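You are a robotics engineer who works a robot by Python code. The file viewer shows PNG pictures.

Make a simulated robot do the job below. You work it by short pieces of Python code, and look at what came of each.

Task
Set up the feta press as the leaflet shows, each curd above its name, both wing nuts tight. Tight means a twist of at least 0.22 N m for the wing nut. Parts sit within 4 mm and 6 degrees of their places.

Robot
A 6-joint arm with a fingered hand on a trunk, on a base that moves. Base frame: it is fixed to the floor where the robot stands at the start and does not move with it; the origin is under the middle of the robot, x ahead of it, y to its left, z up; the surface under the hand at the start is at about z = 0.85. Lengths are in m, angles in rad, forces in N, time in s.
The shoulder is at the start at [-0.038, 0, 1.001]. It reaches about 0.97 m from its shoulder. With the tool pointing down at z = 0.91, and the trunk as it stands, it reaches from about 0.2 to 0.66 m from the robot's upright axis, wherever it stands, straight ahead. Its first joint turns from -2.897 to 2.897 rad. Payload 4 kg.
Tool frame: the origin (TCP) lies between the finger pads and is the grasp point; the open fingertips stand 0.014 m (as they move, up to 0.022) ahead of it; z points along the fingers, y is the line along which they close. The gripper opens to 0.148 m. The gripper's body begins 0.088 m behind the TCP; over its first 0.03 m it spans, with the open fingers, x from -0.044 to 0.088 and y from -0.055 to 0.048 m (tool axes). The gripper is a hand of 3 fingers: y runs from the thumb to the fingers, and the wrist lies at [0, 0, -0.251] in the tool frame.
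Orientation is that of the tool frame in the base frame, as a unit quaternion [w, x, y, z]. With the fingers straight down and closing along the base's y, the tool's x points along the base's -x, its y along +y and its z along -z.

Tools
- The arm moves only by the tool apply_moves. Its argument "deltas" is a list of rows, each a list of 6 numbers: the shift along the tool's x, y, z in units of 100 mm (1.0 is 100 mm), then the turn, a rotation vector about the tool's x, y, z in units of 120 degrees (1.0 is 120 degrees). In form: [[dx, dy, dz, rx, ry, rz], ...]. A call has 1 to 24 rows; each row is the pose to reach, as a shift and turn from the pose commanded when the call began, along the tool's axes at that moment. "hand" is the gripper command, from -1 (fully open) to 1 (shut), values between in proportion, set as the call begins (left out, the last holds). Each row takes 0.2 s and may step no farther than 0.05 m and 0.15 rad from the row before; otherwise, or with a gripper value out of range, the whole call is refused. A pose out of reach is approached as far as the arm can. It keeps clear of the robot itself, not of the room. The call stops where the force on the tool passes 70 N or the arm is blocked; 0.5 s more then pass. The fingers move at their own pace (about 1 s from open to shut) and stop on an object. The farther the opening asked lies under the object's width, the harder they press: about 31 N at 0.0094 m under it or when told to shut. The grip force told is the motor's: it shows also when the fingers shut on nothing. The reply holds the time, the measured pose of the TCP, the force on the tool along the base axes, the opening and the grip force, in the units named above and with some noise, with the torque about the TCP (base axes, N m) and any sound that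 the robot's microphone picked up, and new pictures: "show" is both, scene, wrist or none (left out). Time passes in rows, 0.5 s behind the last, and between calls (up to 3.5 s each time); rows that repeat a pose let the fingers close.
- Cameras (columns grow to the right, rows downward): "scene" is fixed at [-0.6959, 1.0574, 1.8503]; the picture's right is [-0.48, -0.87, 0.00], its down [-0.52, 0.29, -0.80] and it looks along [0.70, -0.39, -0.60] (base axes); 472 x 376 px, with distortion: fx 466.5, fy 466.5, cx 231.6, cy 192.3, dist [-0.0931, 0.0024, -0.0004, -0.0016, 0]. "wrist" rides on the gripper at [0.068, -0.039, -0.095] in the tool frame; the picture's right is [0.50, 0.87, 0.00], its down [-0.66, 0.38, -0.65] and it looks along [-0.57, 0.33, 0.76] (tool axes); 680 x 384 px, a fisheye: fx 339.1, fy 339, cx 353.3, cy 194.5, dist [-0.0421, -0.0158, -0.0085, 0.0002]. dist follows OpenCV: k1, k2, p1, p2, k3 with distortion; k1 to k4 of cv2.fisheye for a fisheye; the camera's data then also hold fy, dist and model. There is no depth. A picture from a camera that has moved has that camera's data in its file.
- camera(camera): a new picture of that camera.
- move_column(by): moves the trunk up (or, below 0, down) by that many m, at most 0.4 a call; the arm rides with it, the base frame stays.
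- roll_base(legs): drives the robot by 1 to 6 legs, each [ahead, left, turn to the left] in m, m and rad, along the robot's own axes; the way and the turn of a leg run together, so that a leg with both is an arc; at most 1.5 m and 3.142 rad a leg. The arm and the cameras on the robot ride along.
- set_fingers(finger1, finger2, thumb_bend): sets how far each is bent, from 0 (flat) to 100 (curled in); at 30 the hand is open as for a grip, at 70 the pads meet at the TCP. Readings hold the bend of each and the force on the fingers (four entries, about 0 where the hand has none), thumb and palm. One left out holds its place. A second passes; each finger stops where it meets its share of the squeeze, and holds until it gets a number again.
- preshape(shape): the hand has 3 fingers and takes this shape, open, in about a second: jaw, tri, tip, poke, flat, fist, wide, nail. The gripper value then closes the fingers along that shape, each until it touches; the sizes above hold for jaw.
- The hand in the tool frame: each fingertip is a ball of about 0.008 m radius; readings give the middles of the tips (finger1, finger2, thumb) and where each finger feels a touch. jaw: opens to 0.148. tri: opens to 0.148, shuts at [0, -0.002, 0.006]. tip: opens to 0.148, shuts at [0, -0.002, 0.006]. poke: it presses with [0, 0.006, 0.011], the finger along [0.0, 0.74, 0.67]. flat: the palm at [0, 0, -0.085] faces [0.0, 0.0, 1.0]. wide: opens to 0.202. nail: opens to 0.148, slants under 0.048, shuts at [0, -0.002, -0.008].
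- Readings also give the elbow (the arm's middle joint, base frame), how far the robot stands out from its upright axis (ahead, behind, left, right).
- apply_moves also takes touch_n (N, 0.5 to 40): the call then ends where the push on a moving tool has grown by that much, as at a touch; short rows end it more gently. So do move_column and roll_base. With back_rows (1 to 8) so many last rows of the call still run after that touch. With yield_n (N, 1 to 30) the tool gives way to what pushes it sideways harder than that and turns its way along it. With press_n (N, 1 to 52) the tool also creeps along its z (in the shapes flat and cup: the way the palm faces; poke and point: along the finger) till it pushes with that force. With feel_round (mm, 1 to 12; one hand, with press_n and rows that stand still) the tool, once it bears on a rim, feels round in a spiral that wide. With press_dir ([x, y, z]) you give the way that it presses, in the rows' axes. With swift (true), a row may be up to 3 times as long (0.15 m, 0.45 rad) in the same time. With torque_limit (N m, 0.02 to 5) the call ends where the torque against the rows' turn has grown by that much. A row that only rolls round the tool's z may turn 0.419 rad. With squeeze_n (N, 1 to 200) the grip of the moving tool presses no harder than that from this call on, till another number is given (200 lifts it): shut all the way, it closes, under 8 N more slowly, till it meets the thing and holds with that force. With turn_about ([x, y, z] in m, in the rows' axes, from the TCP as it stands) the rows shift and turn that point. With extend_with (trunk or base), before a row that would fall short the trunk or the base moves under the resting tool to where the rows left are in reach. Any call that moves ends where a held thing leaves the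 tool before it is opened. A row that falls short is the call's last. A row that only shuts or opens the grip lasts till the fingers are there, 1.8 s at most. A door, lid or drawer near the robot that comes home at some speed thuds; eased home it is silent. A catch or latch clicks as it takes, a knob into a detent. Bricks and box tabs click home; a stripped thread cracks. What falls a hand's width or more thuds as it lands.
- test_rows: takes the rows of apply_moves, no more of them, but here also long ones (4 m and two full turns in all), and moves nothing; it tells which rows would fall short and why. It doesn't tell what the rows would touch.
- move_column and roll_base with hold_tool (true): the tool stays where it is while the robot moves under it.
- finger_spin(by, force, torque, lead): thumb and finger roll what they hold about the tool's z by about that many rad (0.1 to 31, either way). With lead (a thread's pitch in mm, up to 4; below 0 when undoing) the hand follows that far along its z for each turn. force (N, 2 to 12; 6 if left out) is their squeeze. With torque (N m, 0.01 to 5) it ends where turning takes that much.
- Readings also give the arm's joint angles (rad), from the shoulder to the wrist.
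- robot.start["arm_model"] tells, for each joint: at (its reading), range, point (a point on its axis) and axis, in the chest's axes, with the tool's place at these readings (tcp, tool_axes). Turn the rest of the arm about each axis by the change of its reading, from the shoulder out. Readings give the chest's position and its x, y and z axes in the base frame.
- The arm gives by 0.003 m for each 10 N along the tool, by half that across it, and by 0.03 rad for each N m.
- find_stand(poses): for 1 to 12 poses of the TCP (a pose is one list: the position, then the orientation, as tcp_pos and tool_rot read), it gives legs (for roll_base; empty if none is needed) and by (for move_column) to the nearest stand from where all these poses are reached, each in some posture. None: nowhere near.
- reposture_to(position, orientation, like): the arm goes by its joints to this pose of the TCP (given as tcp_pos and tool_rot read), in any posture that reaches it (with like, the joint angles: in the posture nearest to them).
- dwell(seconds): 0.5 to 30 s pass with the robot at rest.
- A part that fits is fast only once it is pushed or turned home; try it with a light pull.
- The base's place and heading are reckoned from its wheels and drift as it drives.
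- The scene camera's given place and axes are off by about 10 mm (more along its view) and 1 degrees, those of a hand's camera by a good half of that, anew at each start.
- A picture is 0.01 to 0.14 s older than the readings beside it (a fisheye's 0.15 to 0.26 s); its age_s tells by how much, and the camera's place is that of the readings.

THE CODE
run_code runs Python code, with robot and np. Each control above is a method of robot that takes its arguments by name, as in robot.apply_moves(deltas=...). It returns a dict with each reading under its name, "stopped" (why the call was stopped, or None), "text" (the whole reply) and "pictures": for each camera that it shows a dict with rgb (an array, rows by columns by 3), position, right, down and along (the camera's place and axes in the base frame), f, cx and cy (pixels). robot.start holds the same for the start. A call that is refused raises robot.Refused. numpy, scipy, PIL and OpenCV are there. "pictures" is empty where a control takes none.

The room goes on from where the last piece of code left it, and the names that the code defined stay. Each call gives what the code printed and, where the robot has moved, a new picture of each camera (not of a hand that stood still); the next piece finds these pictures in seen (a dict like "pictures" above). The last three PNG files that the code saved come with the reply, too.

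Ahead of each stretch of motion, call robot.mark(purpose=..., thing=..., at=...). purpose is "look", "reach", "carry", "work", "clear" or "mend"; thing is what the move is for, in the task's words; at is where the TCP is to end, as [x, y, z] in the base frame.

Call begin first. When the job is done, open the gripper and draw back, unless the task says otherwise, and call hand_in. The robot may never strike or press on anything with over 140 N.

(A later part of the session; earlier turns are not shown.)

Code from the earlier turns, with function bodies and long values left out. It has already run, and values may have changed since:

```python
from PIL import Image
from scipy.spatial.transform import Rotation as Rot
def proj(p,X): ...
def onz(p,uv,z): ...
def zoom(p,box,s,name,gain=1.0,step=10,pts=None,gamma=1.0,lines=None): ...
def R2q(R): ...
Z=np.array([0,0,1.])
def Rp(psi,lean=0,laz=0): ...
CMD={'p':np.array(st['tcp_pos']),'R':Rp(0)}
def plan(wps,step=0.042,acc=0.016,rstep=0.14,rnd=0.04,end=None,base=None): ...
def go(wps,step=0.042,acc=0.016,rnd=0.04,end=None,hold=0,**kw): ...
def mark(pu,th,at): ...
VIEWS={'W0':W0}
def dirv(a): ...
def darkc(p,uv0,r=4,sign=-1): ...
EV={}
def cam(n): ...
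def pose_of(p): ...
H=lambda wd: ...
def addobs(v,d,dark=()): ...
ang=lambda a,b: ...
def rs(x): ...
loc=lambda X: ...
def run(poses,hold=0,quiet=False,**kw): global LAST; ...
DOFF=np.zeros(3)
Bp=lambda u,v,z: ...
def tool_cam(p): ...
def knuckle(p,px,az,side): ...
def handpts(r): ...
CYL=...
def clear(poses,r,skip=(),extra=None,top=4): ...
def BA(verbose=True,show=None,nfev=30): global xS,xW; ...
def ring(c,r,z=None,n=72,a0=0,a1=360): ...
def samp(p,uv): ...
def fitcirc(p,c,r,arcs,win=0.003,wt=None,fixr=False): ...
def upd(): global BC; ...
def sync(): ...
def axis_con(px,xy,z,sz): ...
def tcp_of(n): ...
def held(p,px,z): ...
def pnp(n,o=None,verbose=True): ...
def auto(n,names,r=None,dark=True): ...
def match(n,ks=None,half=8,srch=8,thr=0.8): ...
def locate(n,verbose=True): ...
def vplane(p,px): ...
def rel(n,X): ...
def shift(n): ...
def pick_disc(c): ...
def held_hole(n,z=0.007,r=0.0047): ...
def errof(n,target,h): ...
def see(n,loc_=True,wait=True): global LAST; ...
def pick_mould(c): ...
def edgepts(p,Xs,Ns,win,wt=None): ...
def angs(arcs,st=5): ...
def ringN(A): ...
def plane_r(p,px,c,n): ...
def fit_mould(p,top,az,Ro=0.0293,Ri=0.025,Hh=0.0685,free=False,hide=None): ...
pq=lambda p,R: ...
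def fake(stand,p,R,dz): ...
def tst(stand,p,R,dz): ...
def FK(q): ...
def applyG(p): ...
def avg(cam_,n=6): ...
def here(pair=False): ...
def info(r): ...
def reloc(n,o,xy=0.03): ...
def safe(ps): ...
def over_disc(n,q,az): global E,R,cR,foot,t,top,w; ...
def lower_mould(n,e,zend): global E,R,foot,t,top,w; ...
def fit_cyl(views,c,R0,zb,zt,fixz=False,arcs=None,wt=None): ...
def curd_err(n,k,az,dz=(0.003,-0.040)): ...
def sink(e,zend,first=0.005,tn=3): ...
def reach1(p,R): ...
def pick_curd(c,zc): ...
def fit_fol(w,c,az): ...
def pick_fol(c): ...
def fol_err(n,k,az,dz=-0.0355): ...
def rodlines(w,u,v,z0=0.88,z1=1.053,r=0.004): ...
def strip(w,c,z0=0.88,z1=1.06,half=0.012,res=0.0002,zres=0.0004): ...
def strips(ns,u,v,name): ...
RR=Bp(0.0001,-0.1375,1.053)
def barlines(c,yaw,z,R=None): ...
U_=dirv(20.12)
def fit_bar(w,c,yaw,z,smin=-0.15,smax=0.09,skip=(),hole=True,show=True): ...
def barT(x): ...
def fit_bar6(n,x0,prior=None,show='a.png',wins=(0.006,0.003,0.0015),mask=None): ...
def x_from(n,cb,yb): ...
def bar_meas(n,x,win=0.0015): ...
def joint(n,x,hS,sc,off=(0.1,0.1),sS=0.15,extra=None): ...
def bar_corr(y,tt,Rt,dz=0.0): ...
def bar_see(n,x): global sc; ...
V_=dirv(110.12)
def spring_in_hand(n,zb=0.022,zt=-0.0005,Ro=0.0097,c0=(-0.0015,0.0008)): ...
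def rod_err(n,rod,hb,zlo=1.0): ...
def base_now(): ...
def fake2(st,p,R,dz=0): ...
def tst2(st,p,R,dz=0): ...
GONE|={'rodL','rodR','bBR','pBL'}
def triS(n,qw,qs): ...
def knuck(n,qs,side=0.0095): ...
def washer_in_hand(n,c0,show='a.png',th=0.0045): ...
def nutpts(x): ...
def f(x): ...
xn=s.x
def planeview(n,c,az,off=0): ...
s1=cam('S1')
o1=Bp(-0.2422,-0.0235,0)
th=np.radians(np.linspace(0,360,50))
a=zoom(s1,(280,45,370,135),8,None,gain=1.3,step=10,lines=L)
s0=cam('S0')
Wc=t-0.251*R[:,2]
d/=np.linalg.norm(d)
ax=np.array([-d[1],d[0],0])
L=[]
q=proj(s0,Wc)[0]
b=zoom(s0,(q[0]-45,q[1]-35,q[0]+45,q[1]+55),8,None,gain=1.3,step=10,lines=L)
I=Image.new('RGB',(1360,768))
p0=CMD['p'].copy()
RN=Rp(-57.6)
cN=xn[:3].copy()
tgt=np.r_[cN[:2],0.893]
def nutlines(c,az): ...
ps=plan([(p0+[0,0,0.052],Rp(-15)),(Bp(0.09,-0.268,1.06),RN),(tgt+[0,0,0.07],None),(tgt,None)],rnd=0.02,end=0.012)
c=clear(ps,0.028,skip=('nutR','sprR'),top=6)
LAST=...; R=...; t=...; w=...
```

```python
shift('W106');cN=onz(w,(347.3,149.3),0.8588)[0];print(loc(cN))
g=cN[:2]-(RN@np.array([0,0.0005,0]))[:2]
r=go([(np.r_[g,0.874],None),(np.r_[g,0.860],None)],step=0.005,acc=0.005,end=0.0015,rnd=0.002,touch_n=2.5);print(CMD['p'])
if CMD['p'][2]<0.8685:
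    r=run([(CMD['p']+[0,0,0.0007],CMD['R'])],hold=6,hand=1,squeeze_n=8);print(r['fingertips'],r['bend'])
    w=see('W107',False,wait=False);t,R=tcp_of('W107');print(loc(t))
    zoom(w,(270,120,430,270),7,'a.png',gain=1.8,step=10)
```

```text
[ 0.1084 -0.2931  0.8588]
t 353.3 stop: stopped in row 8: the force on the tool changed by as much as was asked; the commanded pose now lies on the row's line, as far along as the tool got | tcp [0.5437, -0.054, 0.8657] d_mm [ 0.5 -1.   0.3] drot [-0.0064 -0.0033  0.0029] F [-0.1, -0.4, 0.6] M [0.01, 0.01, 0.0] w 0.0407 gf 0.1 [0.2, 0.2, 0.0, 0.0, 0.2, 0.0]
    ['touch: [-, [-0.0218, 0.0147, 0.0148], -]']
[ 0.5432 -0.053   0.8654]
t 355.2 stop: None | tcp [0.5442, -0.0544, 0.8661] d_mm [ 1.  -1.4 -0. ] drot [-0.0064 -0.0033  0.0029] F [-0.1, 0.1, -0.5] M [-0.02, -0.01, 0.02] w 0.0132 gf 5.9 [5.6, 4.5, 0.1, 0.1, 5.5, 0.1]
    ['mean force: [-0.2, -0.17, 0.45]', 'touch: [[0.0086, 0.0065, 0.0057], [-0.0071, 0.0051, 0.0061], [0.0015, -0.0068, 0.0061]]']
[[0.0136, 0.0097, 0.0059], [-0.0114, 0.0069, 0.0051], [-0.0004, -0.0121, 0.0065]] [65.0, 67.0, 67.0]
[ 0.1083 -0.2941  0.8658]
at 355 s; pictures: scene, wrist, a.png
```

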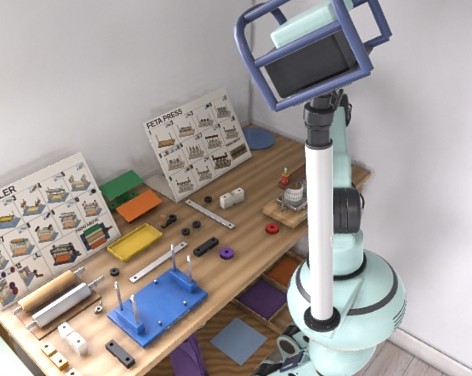

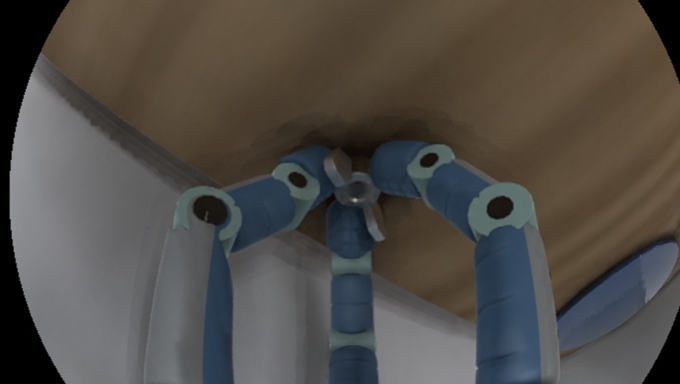

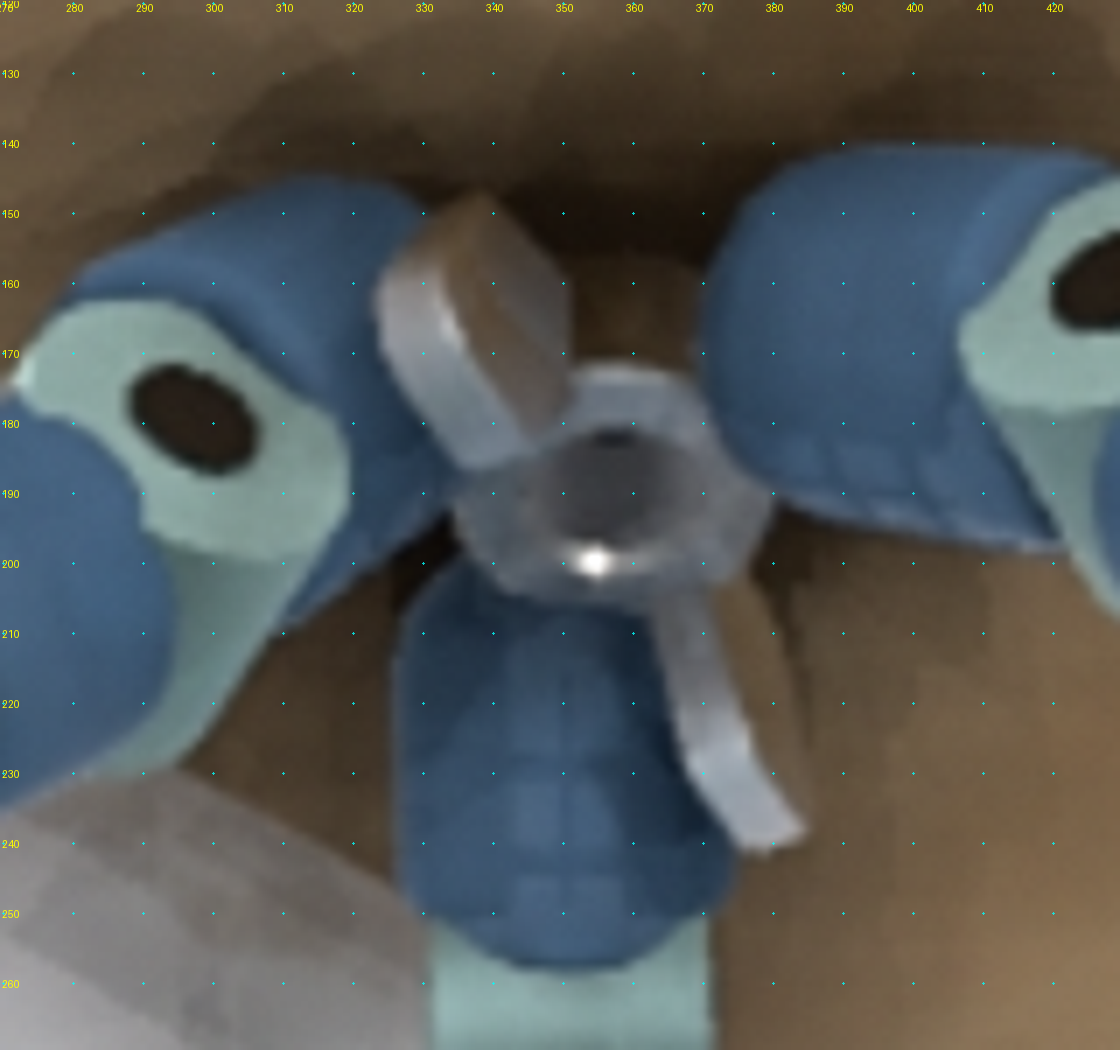

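```python
hn=onz(tool_cam(VIEWS['W107']),(356.5,189.3),0.006)[0];print(hn)
CYL.pop('nutR');GONE.add('nutR');p0=CMD['p'].copy();R1=Rp(28)
tgt=RR+0.005*Z-R1@(hn+0.0098*Z)
ps=plan([(p0+[0,0,0.05],None),(Bp(0.075,-0.24,1.04),Rp(-20)),(Bp(0.02,-0.165,1.088),Rp(20)),(tgt+[0,0,0.008],R1),(tgt,None)],rnd=0.03,end=0.008)
c=clear(ps[:-1],0.016,extra=np.array([[0,0,0.006,0.012]]),top=4)
if c>0.003 and safe(ps):
    mark('carry','wing nut',tgt-0.005*Z)
    r=run(ps);print(r['fingertips'],[l for l in r['text'].split('\n') if l.startswith('joint')])
    w=see('W108');t,R=tcp_of('W108');print(loc(t),t-CMD['p'])
    zoom(w,(280,80,430,250),7,'a.png',gain=1.5,step=10,lines=rodlines(w,0.0001,-0.1375,z0=1.0345)+[proj(w,ring(RR,0.0126,1.0345))])
```

```text
[0.0007 0.0022 0.006 ]
15 rows [('wall', (0.005, 0)), ('rodR', (0.009, 14)), ('sprR', (0.028, 14)), ('bar', (0.062, 10))]
t 358.9 stop: None | tcp [0.3896, 0.0529, 1.0716] d_mm [-0.4 -1.6 -2.2] drot [ 0.0005 -0.0019  0.0019] F [0.0, 0.4, -0.6] M [-0.01, 0.03, 0.01] w 0.0142 gf 8.1 [7.4, 5.9, 0.0, 0.0, 6.1, 0.0]
    ['touch: [[0.009, 0.0058, 0.0048], [-0.0065, 0.0061, 0.005], [0.0009, -0.0066, 0.005]]']
[[0.0144, 0.0074, 0.0061], [-0.0121, 0.0077, 0.0047], [0.0001, -0.0127, 0.005]] ['joint angles: [1.222, 0.332, 0.0, 1.639, 0.154, 1.126, -2.85]', "joints allow a turn about the tool's z of: [5.76, -0.175]"]
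pnp [-0.0005  0.0001  0.0001  0.0002  0.0002  0.0029] sd [0.0006 0.0006 0.0008] {'wbR': (0.3, 0.0), 's1b': (-0.1, 0.0), 'crank': (-0.3, 0.0), 'bFL': (0.6, -0.3), 'pFR': (-0.2, 0.5), 'pFL': (0.3, -0.5)}
[ 0.0008 -0.1413  1.0727] [ 0.0004 -0.0017 -0.0011]
at 359 s; pictures: scene, wrist, a.png
```

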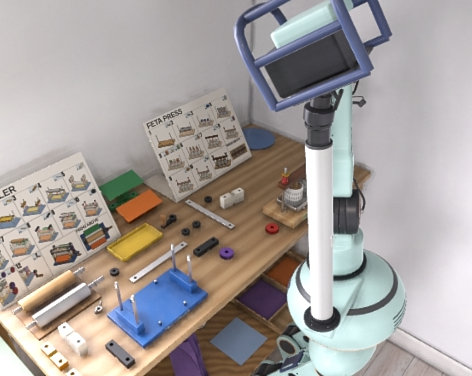

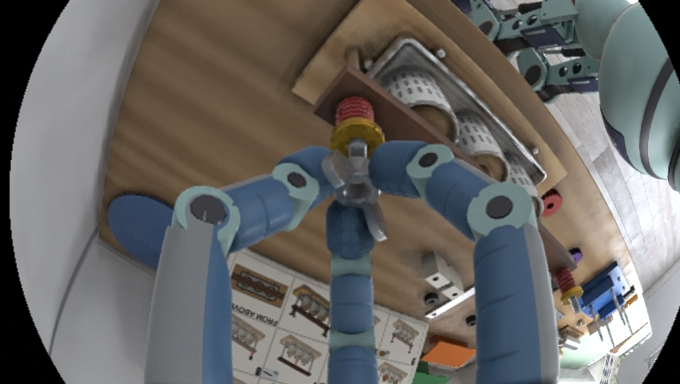

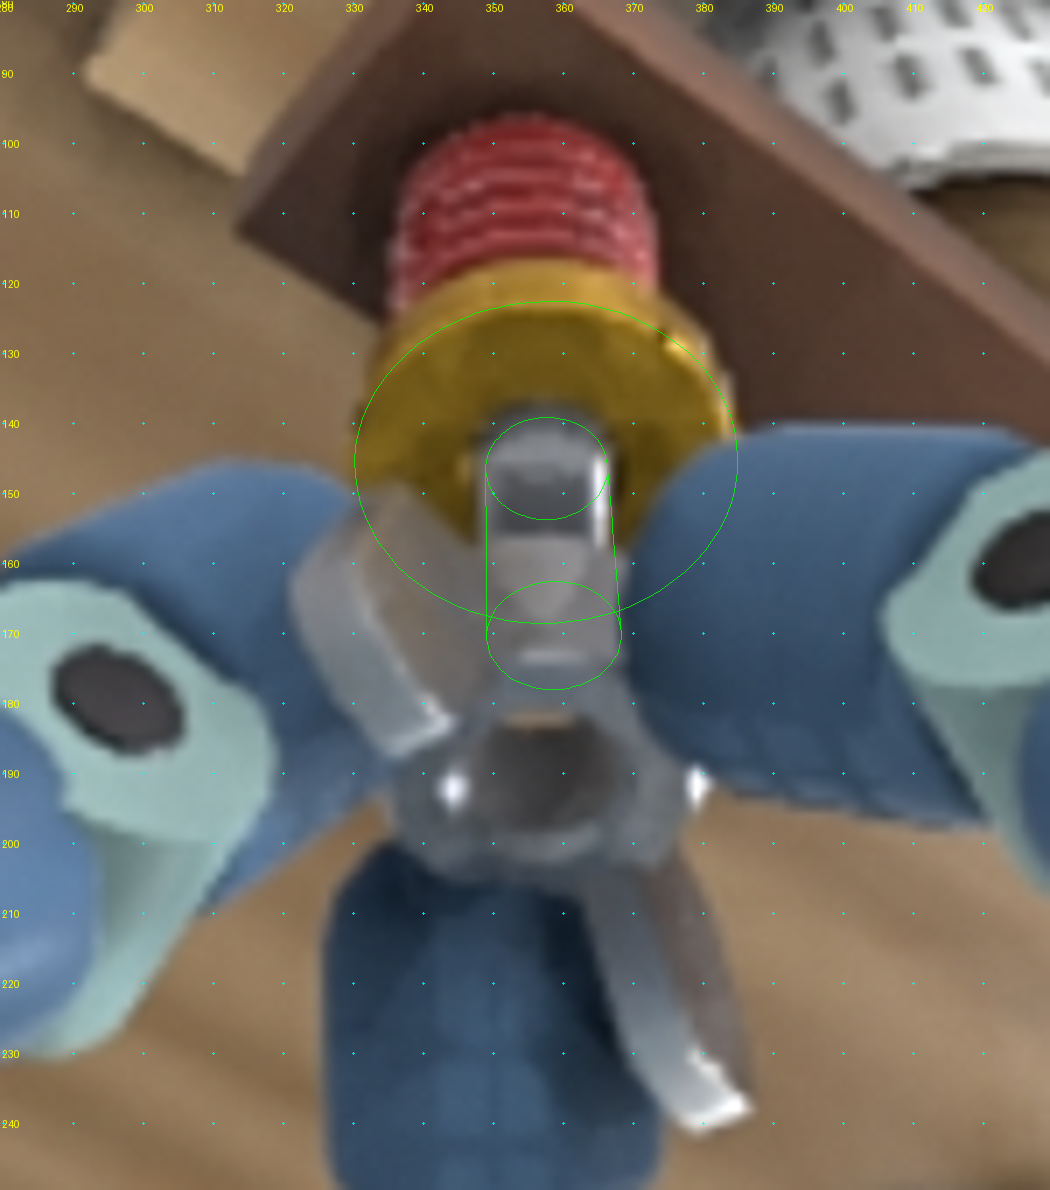

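```python
import inspect
print(rod_err('W108',RR,hn+0.0098*Z))
print(loc(CMD['p']) if isinstance(CMD,dict) else CMD)
```

```text
edges mm [(np.float64(-8.6), 2.4), (np.float64(-4.4), 7.5), (np.float64(2.8), 14.2), (np.float64(4.0), 23.5), (np.float64(8.0), 2.7), (np.float64(11.6), 3.1)] nn [-0.871   0.4914  0.    ]
err mm [-0.36  1.69 -3.93]
[-0.0004  0.0017 -0.0039]
[ 0.0011 -0.1396  1.0738]
at 359 s; pictures: none, as the robot has not moved
```

```python
w=cam('W108');t,R=tcp_of('W108')
c=t+R@hn
print(hn,loc(c),loc(c+R@(0.0098*Z)),loc(RR), w['position'])
L=[proj(w,l) for l in nutlines(c,20.12+28+130+90)]+rodlines(w,0.0001,-0.1375,1.0)
zoom(w,(300,140,420,250),8,'a.png',lines=L)
zoom(w,(300,140,420,250),8,'b.png',step=0)
zoom(w,(0,0,680,384),1.5,'c.png',step=0)
```

```text
[0.0007 0.0022 0.006 ] [-0.0001 -0.1392  1.0667] [-0.0001 -0.1392  1.0569] [ 0.0001 -0.1375  1.053 ] [ 0.3471 -0.0171  1.1661]
at 359 s; pictures: a.png, b.png, c.png
```

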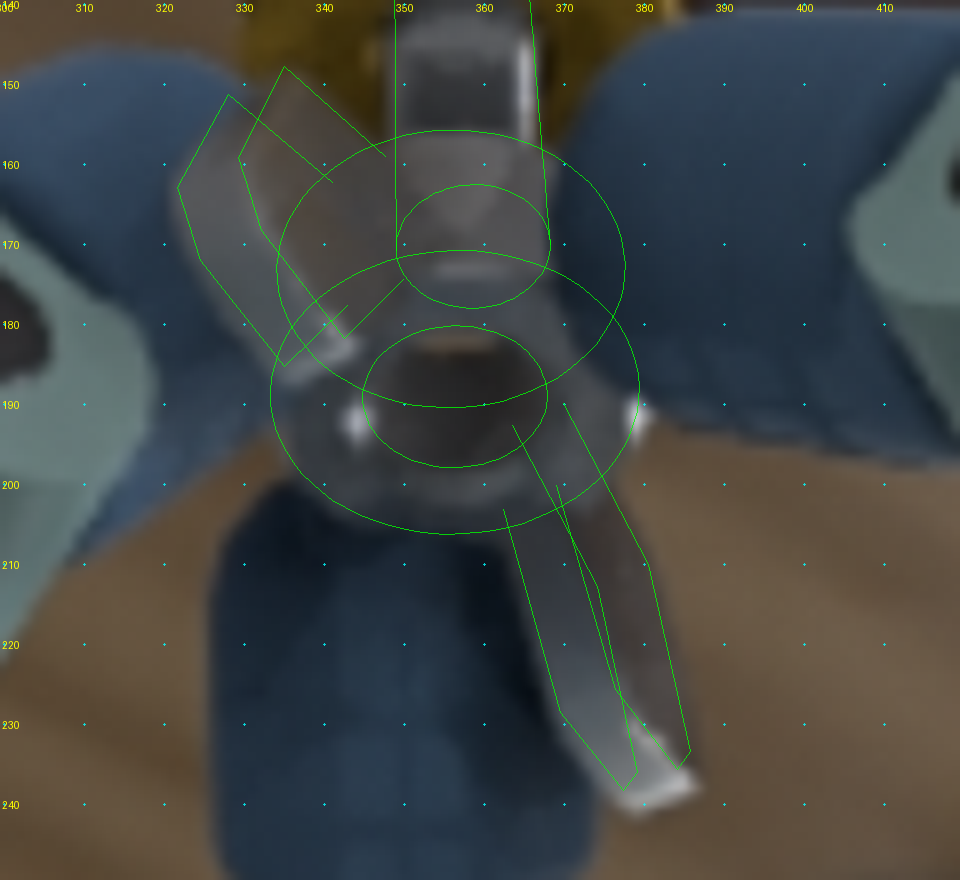

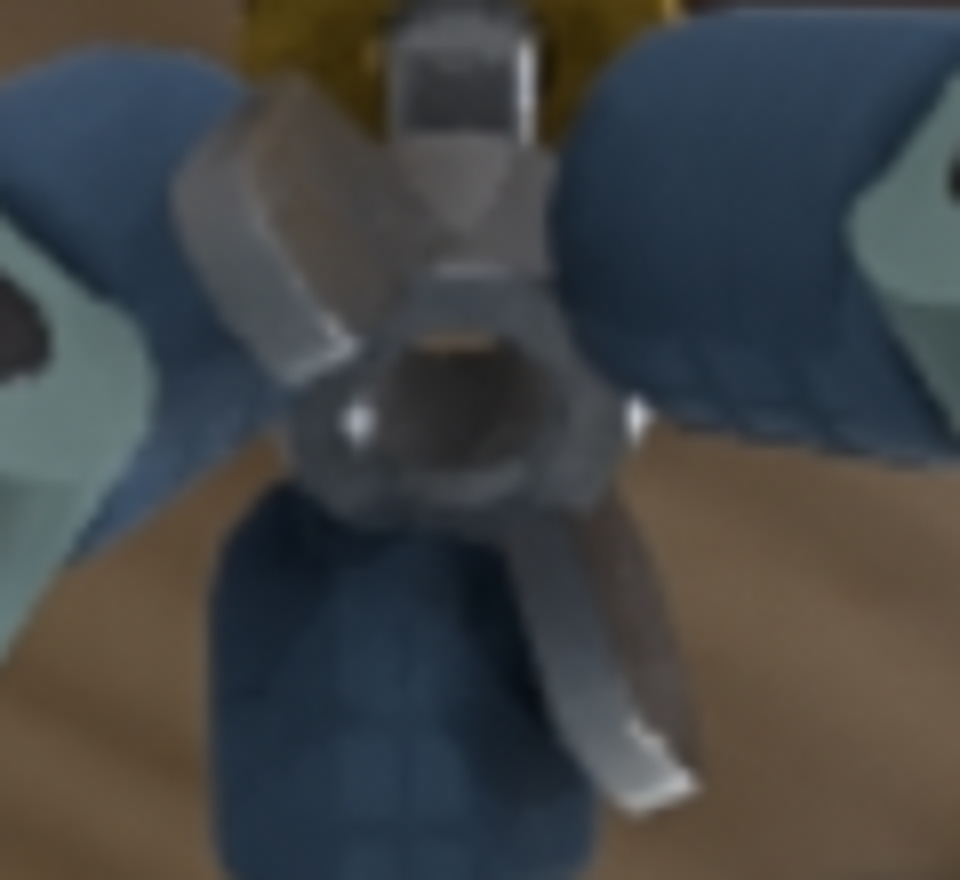

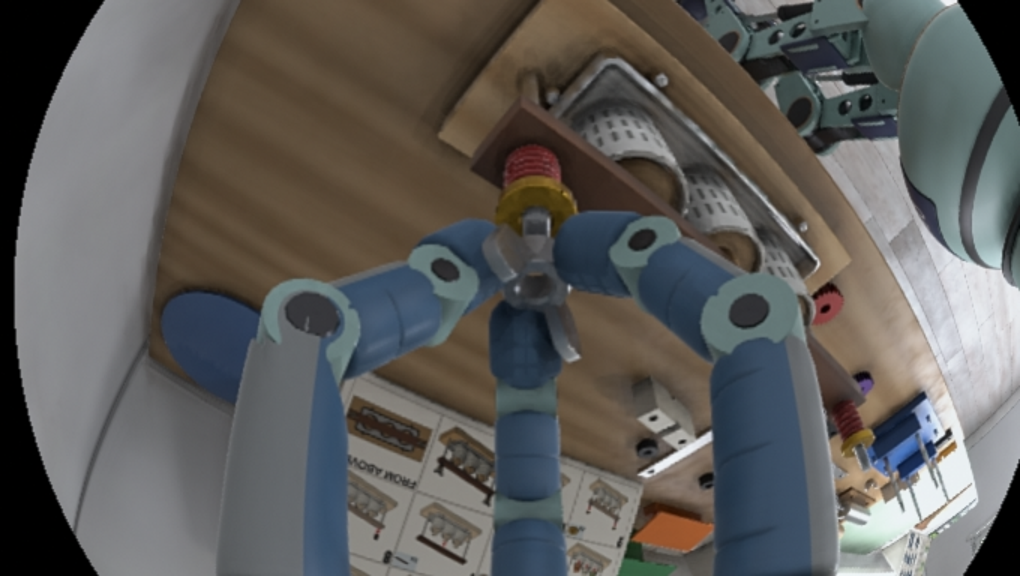

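```python
print('reading-CMD',(pose_of(VIEWS['W108'])[0]-CMD['p'])*1e3,'EV',EV.get('W108')*1e3)
nn=np.array([-0.871,0.4914,0]);dd=np.array([0.4914,0.871,0])
e=0.0007*nn+0.0011*dd
p0=CMD['p']+e
mark('carry','wing nut',[p0[0],p0[1],1.067])
r=go([([p0[0],p0[1],p0[2]-0.002],None),([p0[0],p0[1],p0[2]-0.009],None)],step=0.002,acc=0.002,touch_n=2,rnd=0.001)
see('W109')
print(LAST['text'])
w=cam('W109');t,R=tcp_of('W109');c=t+R@hn
print(loc(t),loc(c))
L=[proj(w,l) for l in nutlines(c,20.12+28+130+90)]+rodlines(w,0.0001,-0.1375,1.0)
zoom(w,(300,120,420,250),7,'a.png',lines=L)
zoom(w,(300,120,420,250),7,'b.png',step=0)
```

```text
reading-CMD [ 0.8906 -1.8545 -1.2163] EV [-0.4925  0.1433  0.1459  0.2225  0.1964  2.9358]
t 360.8 stop: None | tcp [0.3912, 0.053, 1.063] d_mm [ 1.3 -2.8 -1.8] drot [0.0019 0.0005 0.0019] F [-0.2, -0.3, -1.0] M [-0.01, 0.01, -0.03] w 0.0131 gf 8.1 [7.8, 6.1, 0.0, 0.0, 6.2, 0.0]
    ['touch: [[0.0095, 0.0057, 0.0063], [-0.0075, 0.0057, 0.0073], [-0.0002, -0.0067, 0.0067]]']
pnp [-0.0001  0.0003 -0.     -0.0005  0.0008  0.0026] sd [0.0006 0.0006 0.0008] {'wbR': (-0.1, -0.1), 's1b': (0.3, -0.1), 'crank': (-0.2, 0.1), 'bFL': (0.5, -0.5), 'pFR': (-0.2, 0.4), 'pFL': (0.3, 0.1)}
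t: 361.3
tcp_pos: [0.3889, 0.0646, 1.0632]
tool_rot: [0.0, -0.241, 0.97, 0.001]
wrist_force: [-0.2, 0.3, -0.6]
mean force: [0.09, -0.26, -0.27]
moment: [0.03, -0.01, 0.01]
width: 0.0131
finger_force: 7.8
shape: jaw
bend: [66.0, 67.0, 67.0]
finger forces: [7.6, 6.1, 0.1, 0.1, 6.2, 0.0]
fingertips: [[0.0144, 0.0074, 0.0061], [-0.012, 0.0065, 0.0061], [0.0001, -0.0128, 0.0054]]
touch: [[0.0092, 0.0063, 0.0064], [-0.007, 0.0063, 0.0065], [-0.0002, -0.0068, 0.0062]]
joint angles: [1.218, 0.339, 0.0, 1.656, 0.154, 1.101, -2.848]
elbow: [0.1564, 0.2927, 1.4387]
trunk travel left (down, up): [-0.26, 0.057]
robot x, y, heading: [0.0185, 0.3882, 0.488]
stands out: [0.26, 0.288, 0.329, 0.52]
chest position: [-0.0324, 0.3605, 1.1133]
chest axes: [[0.8713, 0.4683, -0.1466], [-0.4734, 0.8809, 0.0], [0.1292, 0.0694, 0.9892]]
[ 0.001  -0.1397  1.0646] [ 0.0001 -0.1377  1.0586]
at 361 s; pictures: scene, wrist, a.png, b.png
```

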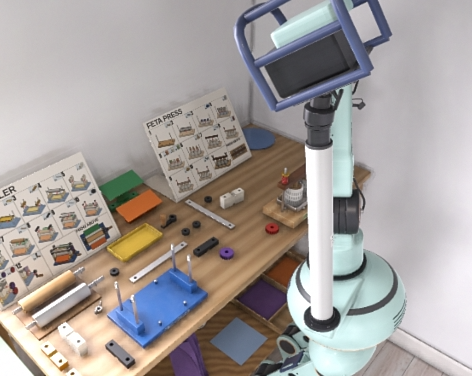

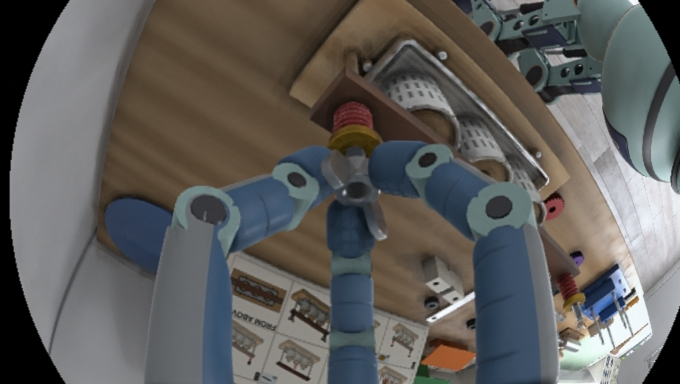

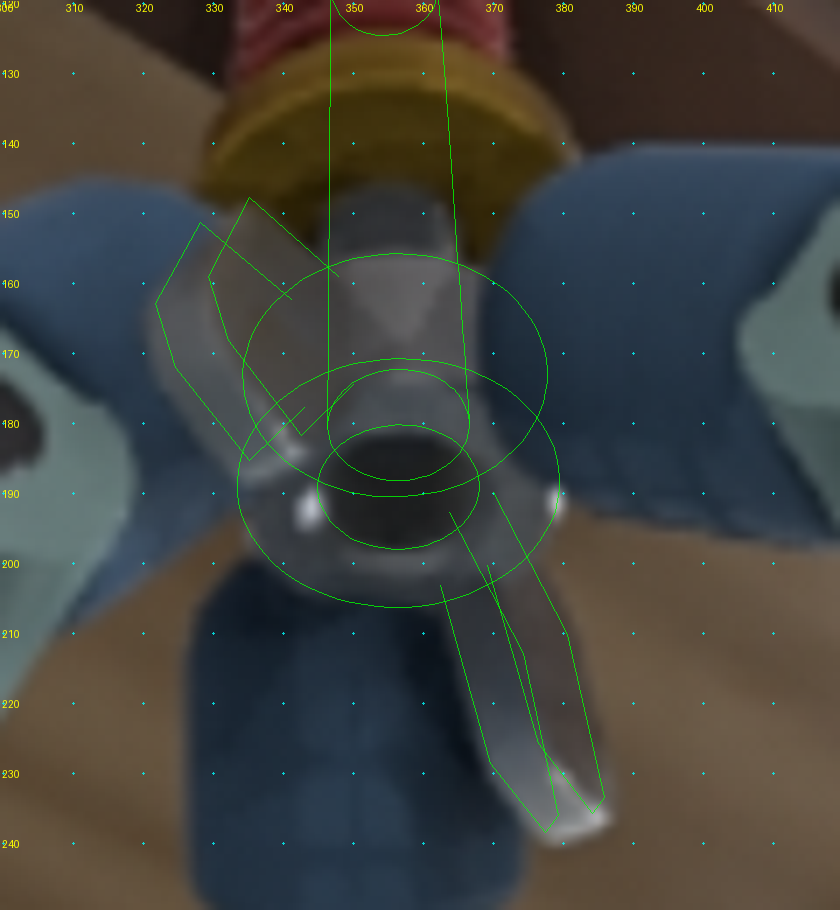

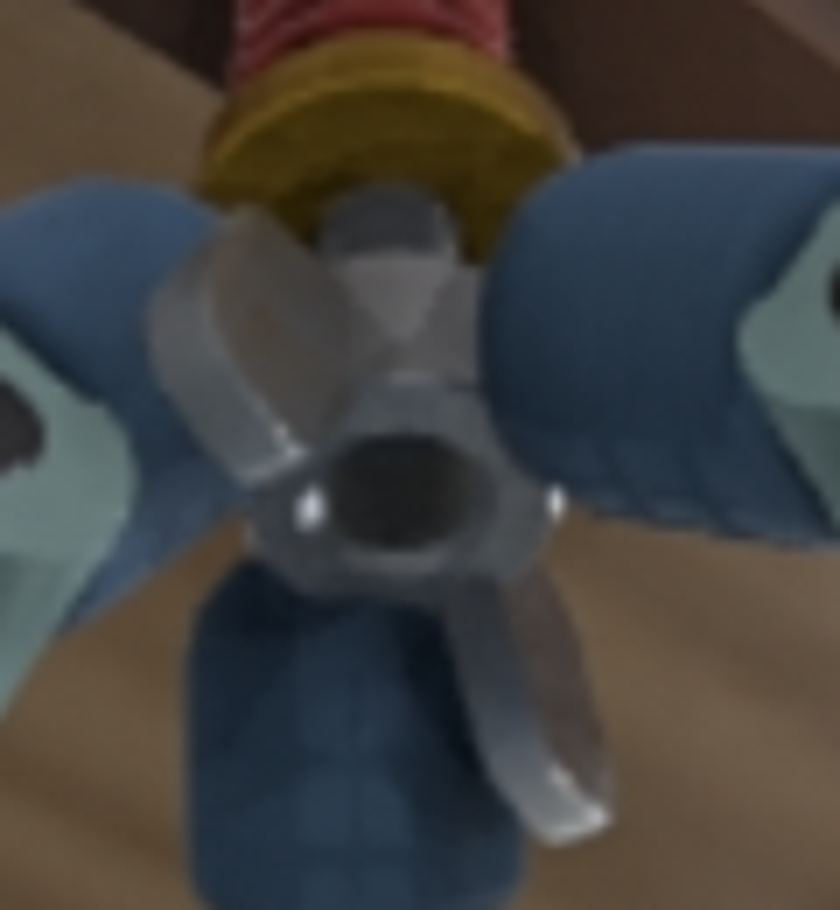

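```python
p0=CMD['p'].copy()
r=go([([p0[0],p0[1],p0[2]-0.012],None)],step=0.002,acc=0.002,touch_n=2,rnd=0.001)
see('W110')
print(LAST['mean force'] if 'mean force' in LAST else LAST.keys())
w=cam('W110');t,R=tcp_of('W110');c=t+R@hn
print(loc(t),loc(c),loc(CMD['p']))
L=[proj(w,l) for l in nutlines(c,20.12+28+130+90)]+rodlines(w,0.0001,-0.1375,1.0)
zoom(w,(300,120,420,250),7,'a.png',lines=L)
zoom(w,(300,120,420,250),7,'b.png',step=0)
```

```text
t 362.9 stop: stopped in row 6: the force on the tool changed by as much as was asked; the commanded pose now lies on the row's line, as far along as the tool got | tcp [0.3898, 0.0536, 1.0563] d_mm [-0.1 -2.2  0.5] drot [0.0019 0.0005 0.0019] F [-0.5, -0.9, -2.3] M [0.04, 0.03, -0.02] w 0.0124 gf 8.1 [7.9, 5.8, 0.1, 0.0, 5.8, 0.0]
    ['touch: [[0.0089, 0.0055, 0.0065], [-0.0064, 0.0051, 0.0062], [0.0017, -0.0065, 0.0055]]']
pnp [-0.0006 -0.0002 -0.     -0.0001  0.0007  0.0011] sd [0.0006 0.0005 0.0008] {'wbR': (0.2, -0.2), 'gR': (-0.3, 0.6), 's1b': (-0.4, 0.1), 'crank': (0.2, -0.1), 'bFL': (0.9, -0.6), 'pFR': (-0.1, 0.1), 'pFL': (0.5, -0.5)}
[-0.66, -1.67, -0.83]
[ 0.0007 -0.1398  1.0556] [-0.0002 -0.1377  1.0496] [ 0.0014 -0.1383  1.0558]
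at 363 s; pictures: scene, wrist, a.png, b.png
```

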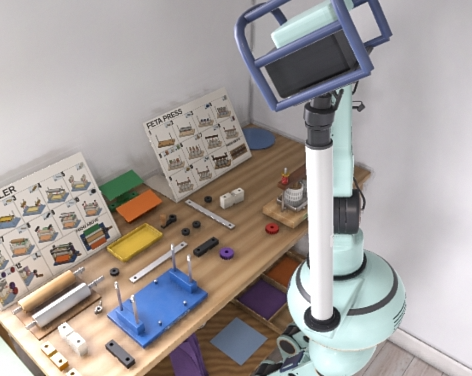

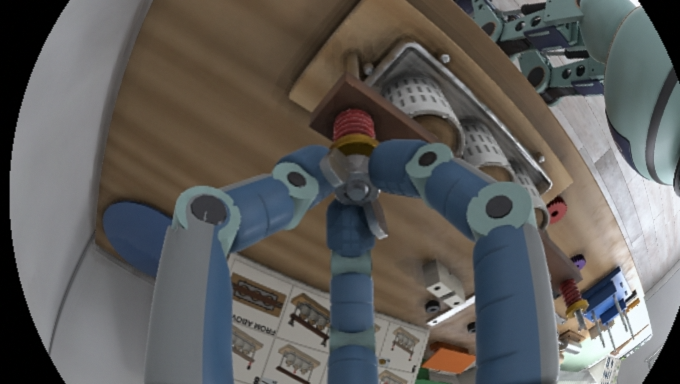

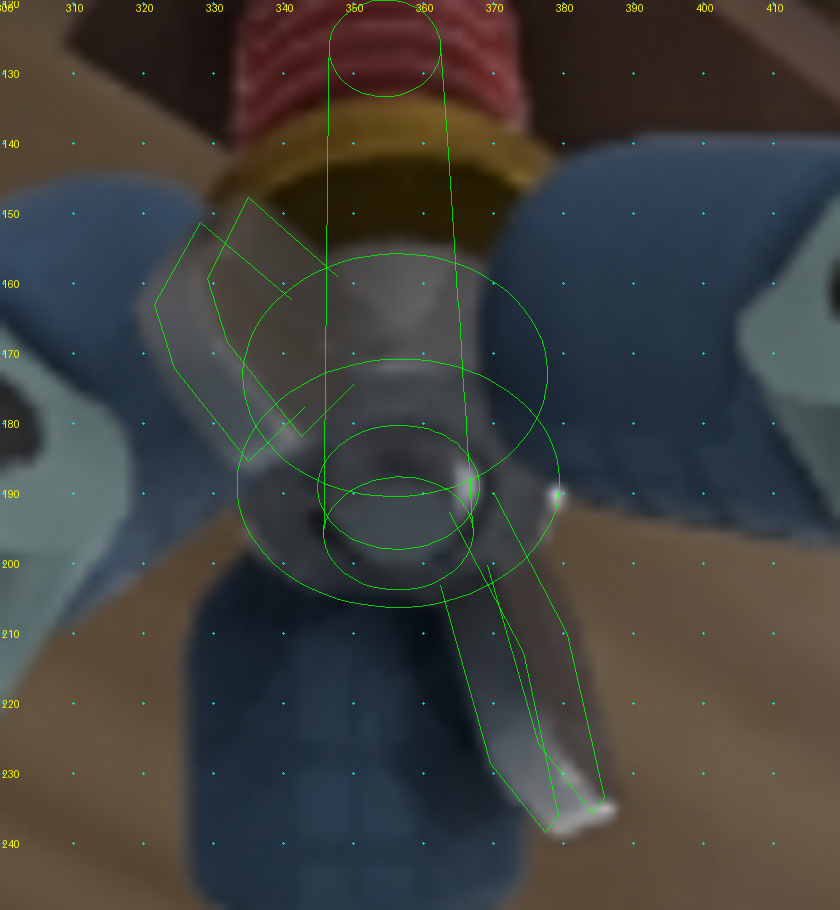

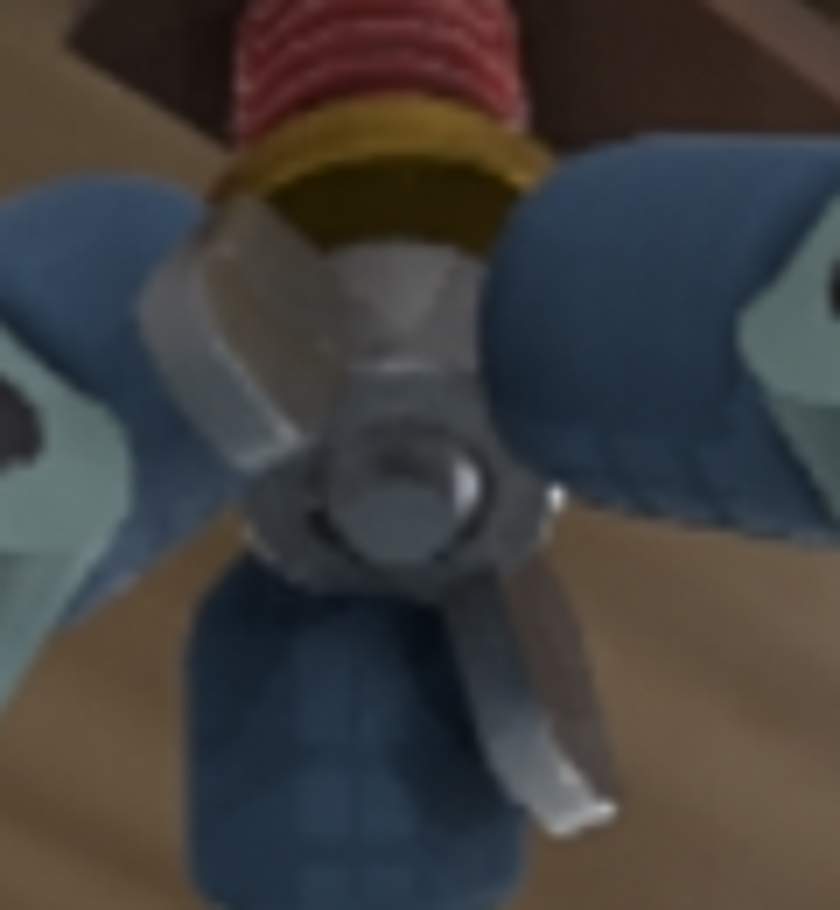

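```python
def turnrows(ang,hc,dz=0,dxy=(0,0),step=0.40,ramp=True):
    # clockwise from above (about tool +z) by ang, round the tool-frame point hc
    c0=CMD['p']+CMD['R']@hc;R0=CMD['R']
    for n in range(1,60):
        v=np.array([min(step,(0.2*(i+1) if ramp else 9),(0.2*(n-i) if ramp else 9)) for i in range(n)])
        if v.sum()>=abs(ang)-1e-9: break
    s=np.cumsum(v)/v.sum();ps=[]
    for k in s:
        R=R0@Rot.from_rotvec([0,0,ang*k]).as_matrix()
        ps.append((c0+min(1,3*k)*np.array([dxy[0],dxy[1],0])+k*dz*Z-R@hc,R))
    return ps
ps=turnrows(np.radians(320),hn,dxy=(-0.0003,-0.0006))
print(len(ps),safe(ps))
mark('work','wing nut',ps[-1][0])
r=run(ps,press_n=1.5,torque_limit=0.25)
print(r['text'])
see('W111')
print(LAST['mean force'],LAST['moment'])
w=cam('W111');t,R=tcp_of('W111');c=t+R@hn
print(loc(t),loc(c),loc(CMD['p']))
L=[proj(w,l) for l in nutlines(c,20.12+28+130+90-320)]+rodlines(w,0.0001,-0.1375,1.0)
zoom(w,(300,120,420,250),7,'a.png',lines=L)
zoom(w,(300,120,420,250),7,'b.png',step=0)
```

```text
would fall short: row 9, 10, 11, 12, 13, 14, 15 (row 9: joint 6 at its end (1 is at the shoulder); short by 0.001 m and 2.74 rad; another posture of the arm reaches the last pose; with extend_with the robot looks for a place from which the rows are in reach)
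15 False
t 366.9 stop: None | tcp [0.3901, 0.054, 1.0534] d_mm [-3.  -0.6 -0.6] drot [ 0.0017 -0.0061  0.0033] F [0.5, -1.4, 0.7] M [0.0, 0.01, 0.04] w 0.0134 gf 8.1 [9.0, 5.6, 0.1, 0.0, 6.7, 0.0]
    ['touch: [[0.0106, 0.0055, 0.0064], [-0.0062, 0.0062, 0.0054], [0.0015, -0.0076, 0.0054]]']
t: 366.9
tcp_pos: [0.3878, 0.0656, 1.0534]
tool_rot: [0.003, -0.559, 0.829, -0.001]
wrist_force: [0.5, -1.4, 0.7]
moment: [0.0, 0.01, 0.04]
width: 0.0134
finger_force: 8.1
shape: jaw
bend: [65.0, 67.0, 68.0]
finger forces: [9.0, 5.6, 0.1, 0.0, 6.7, 0.0]
fingertips: [[0.0152, 0.0097, 0.0066], [-0.0113, 0.0077, 0.0048], [0.0006, -0.0122, 0.0055]]
touch: [[0.0106, 0.0055, 0.0064], [-0.0062, 0.0062, 0.0054], [0.0015, -0.0076, 0.0054]]
joint angles: [1.215, 0.346, 0.0, 1.676, 0.161, 1.072, 2.731]
elbow: [0.1603, 0.2884, 1.434]
joints allow a turn about the tool's z of: [0.175, -5.76]
trunk travel left (down, up): [-0.26, 0.057]
robot x, y, heading: [0.0185, 0.3882, 0.488]
stands out: [0.26, 0.288, 0.329, 0.563]
chest position: [-0.0324, 0.3604, 1.1133]
chest axes: [[0.8713, 0.4683, -0.1466], [-0.4734, 0.8809, 0.0001], [0.1291, 0.0693, 0.9892]]
pnp [-0.0005  0.0005 -0.0011 -0.0008  0.0009  0.0007] sd [0.0006 0.0005 0.001 ] {'wbR': (0.2, -0.1), 'bFR': (0.2, 0.4), 's1b': (0.2, 0.2), 'n1': (-0.2, 0.1), 'n2': (-0.2, 0.1), 'wbL': (0.0, -1.0), 'crank': (0.0, -0.1), 'bFL': (1.3, -0.4), 'pFR': (-0.4, 0.2)}
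[-0.27, -1.56, 0.35] [-0.02, -0.02, 0.0]
[ 0.003  -0.1389  1.0534] [ 0.0009 -0.138   1.0474] [ 0.0041 -0.1405  1.054 ]
at 367 s; pictures: scene, wrist, a.png, b.png
```

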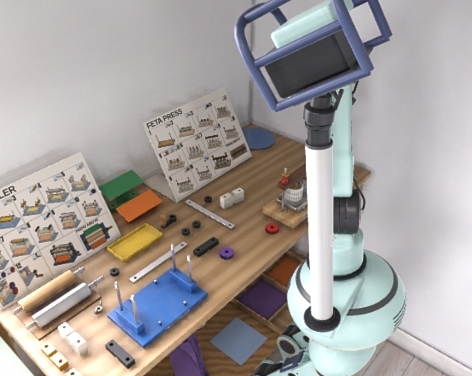

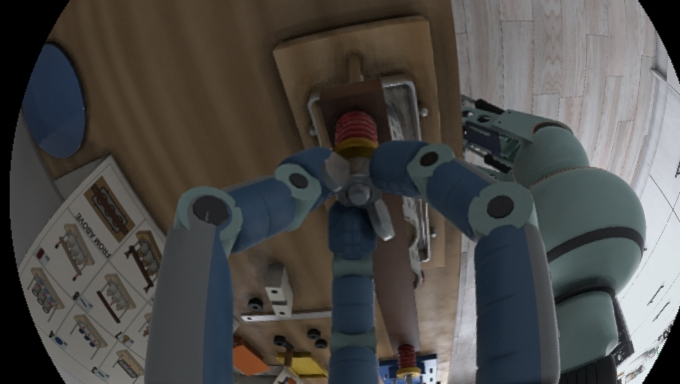

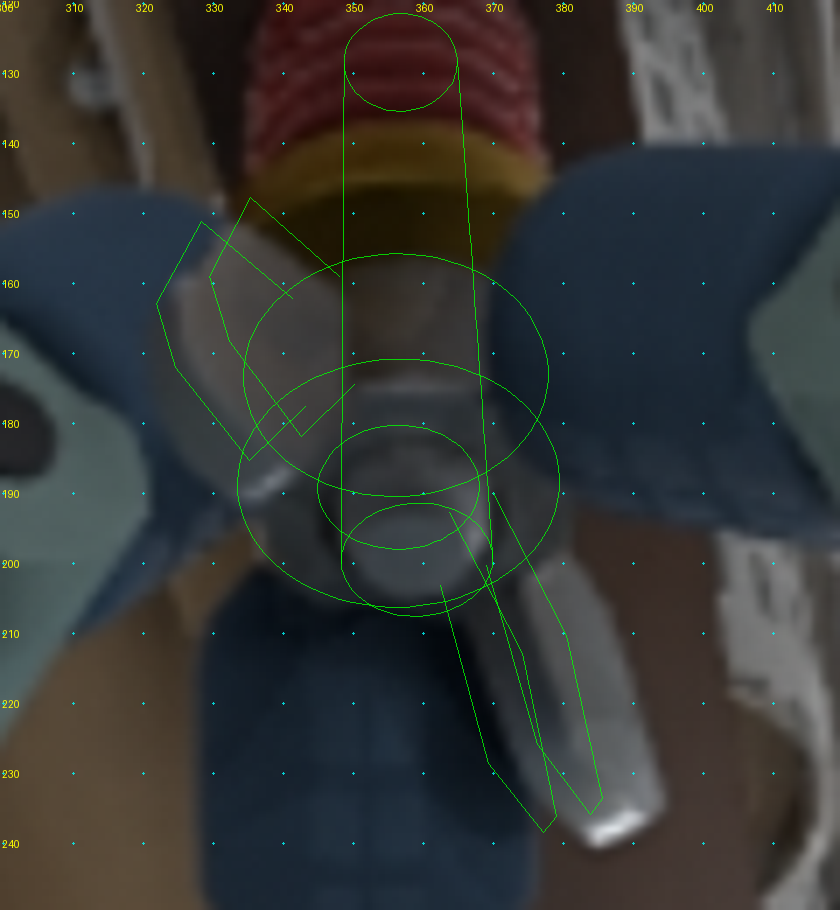

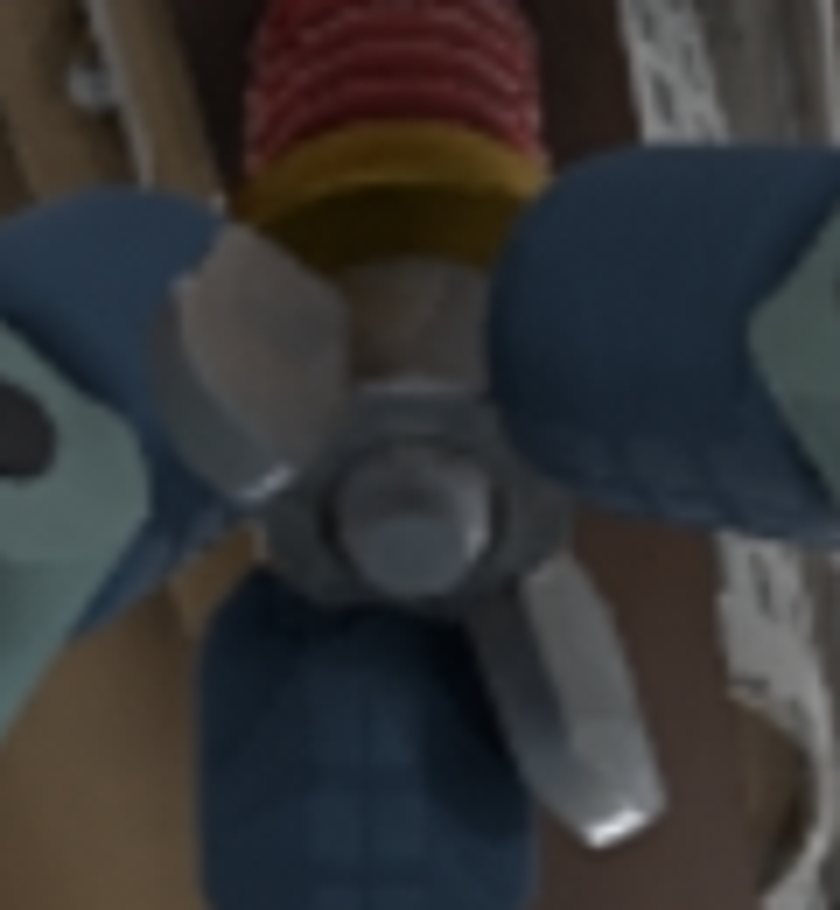

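```python
print('DOFF',DOFF)
def backrows(ang,dp):
    ps=turnrows(-ang,np.zeros(3));n=len(ps)
    return [(p+np.asarray(dp)*min(1,(i+1)/3),R) for i,(p,R) in enumerate(ps)]
dp=-0.0026*U_+0.0013*V_+np.array([0,-0.0004,0.001])
ps=[(CMD['p'].copy(),CMD['R'].copy())]+backrows(np.radians(311),dp)
r=run(ps,hand=H(0.052))
see('W112')
print(LAST['mean force'],LAST['fingertips'],LAST['joint angles'])
w=cam('W112');t,R=tcp_of('W112')
print(loc(t),loc(CMD['p']),'rod in tool',R.T@(RR-t))
c=Bp(0.0001,-0.1375,1.0495)
L=[proj(w,l) for l in nutlines(c,20.12+28+130+90-310)]+rodlines(w,0.0001,-0.1375,1.0)+[proj(w,ring(c,0.012,1.0345))]
zoom(w,(290,120,420,250),7,'a.png',lines=L)
zoom(w,(290,120,420,250),7,'b.png',step=0)
```

```text
DOFF [0. 0. 0.]
t 371.9 stop: None | tcp [0.3891, 0.0543, 1.0537] d_mm [-1.1 -0.3 -1.3] drot [-0.0003  0.002   0.0056] F [-0.5, 0.7, 0.5] M [-0.01, 0.02, -0.01] w 0.0519 gf 0.0 [0.1, 0.0, 0.0, 0.0, 0.0, 0.0]
pnp [-0.0006 -0.0003 -0.0004 -0.0007  0.0005  0.0024] sd [0.0006 0.0006 0.0008] {'wbR': (0.2, -0.2), 'gR': (-0.1, 0.3), 's1b': (-0.1, 0.1), 'bFL': (0.3, -0.6), 'pFR': (-0.1, 0.2), 'pFL': (0.4, -0.6)}
[0.07, 0.12, -0.11] [[0.0303, 0.0171, 0.0059], [-0.0285, 0.0167, 0.0058], [-0.0002, -0.0339, 0.0061]] [1.216, 0.342, 0.0, 1.681, 0.157, 1.072, -2.697]
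[-0.0005 -0.138   1.0548] [ 0.0013 -0.1396  1.055 ] rod in tool [-0.0006  0.0005  0.0018]
at 372 s; pictures: scene, wrist, a.png, b.png
```

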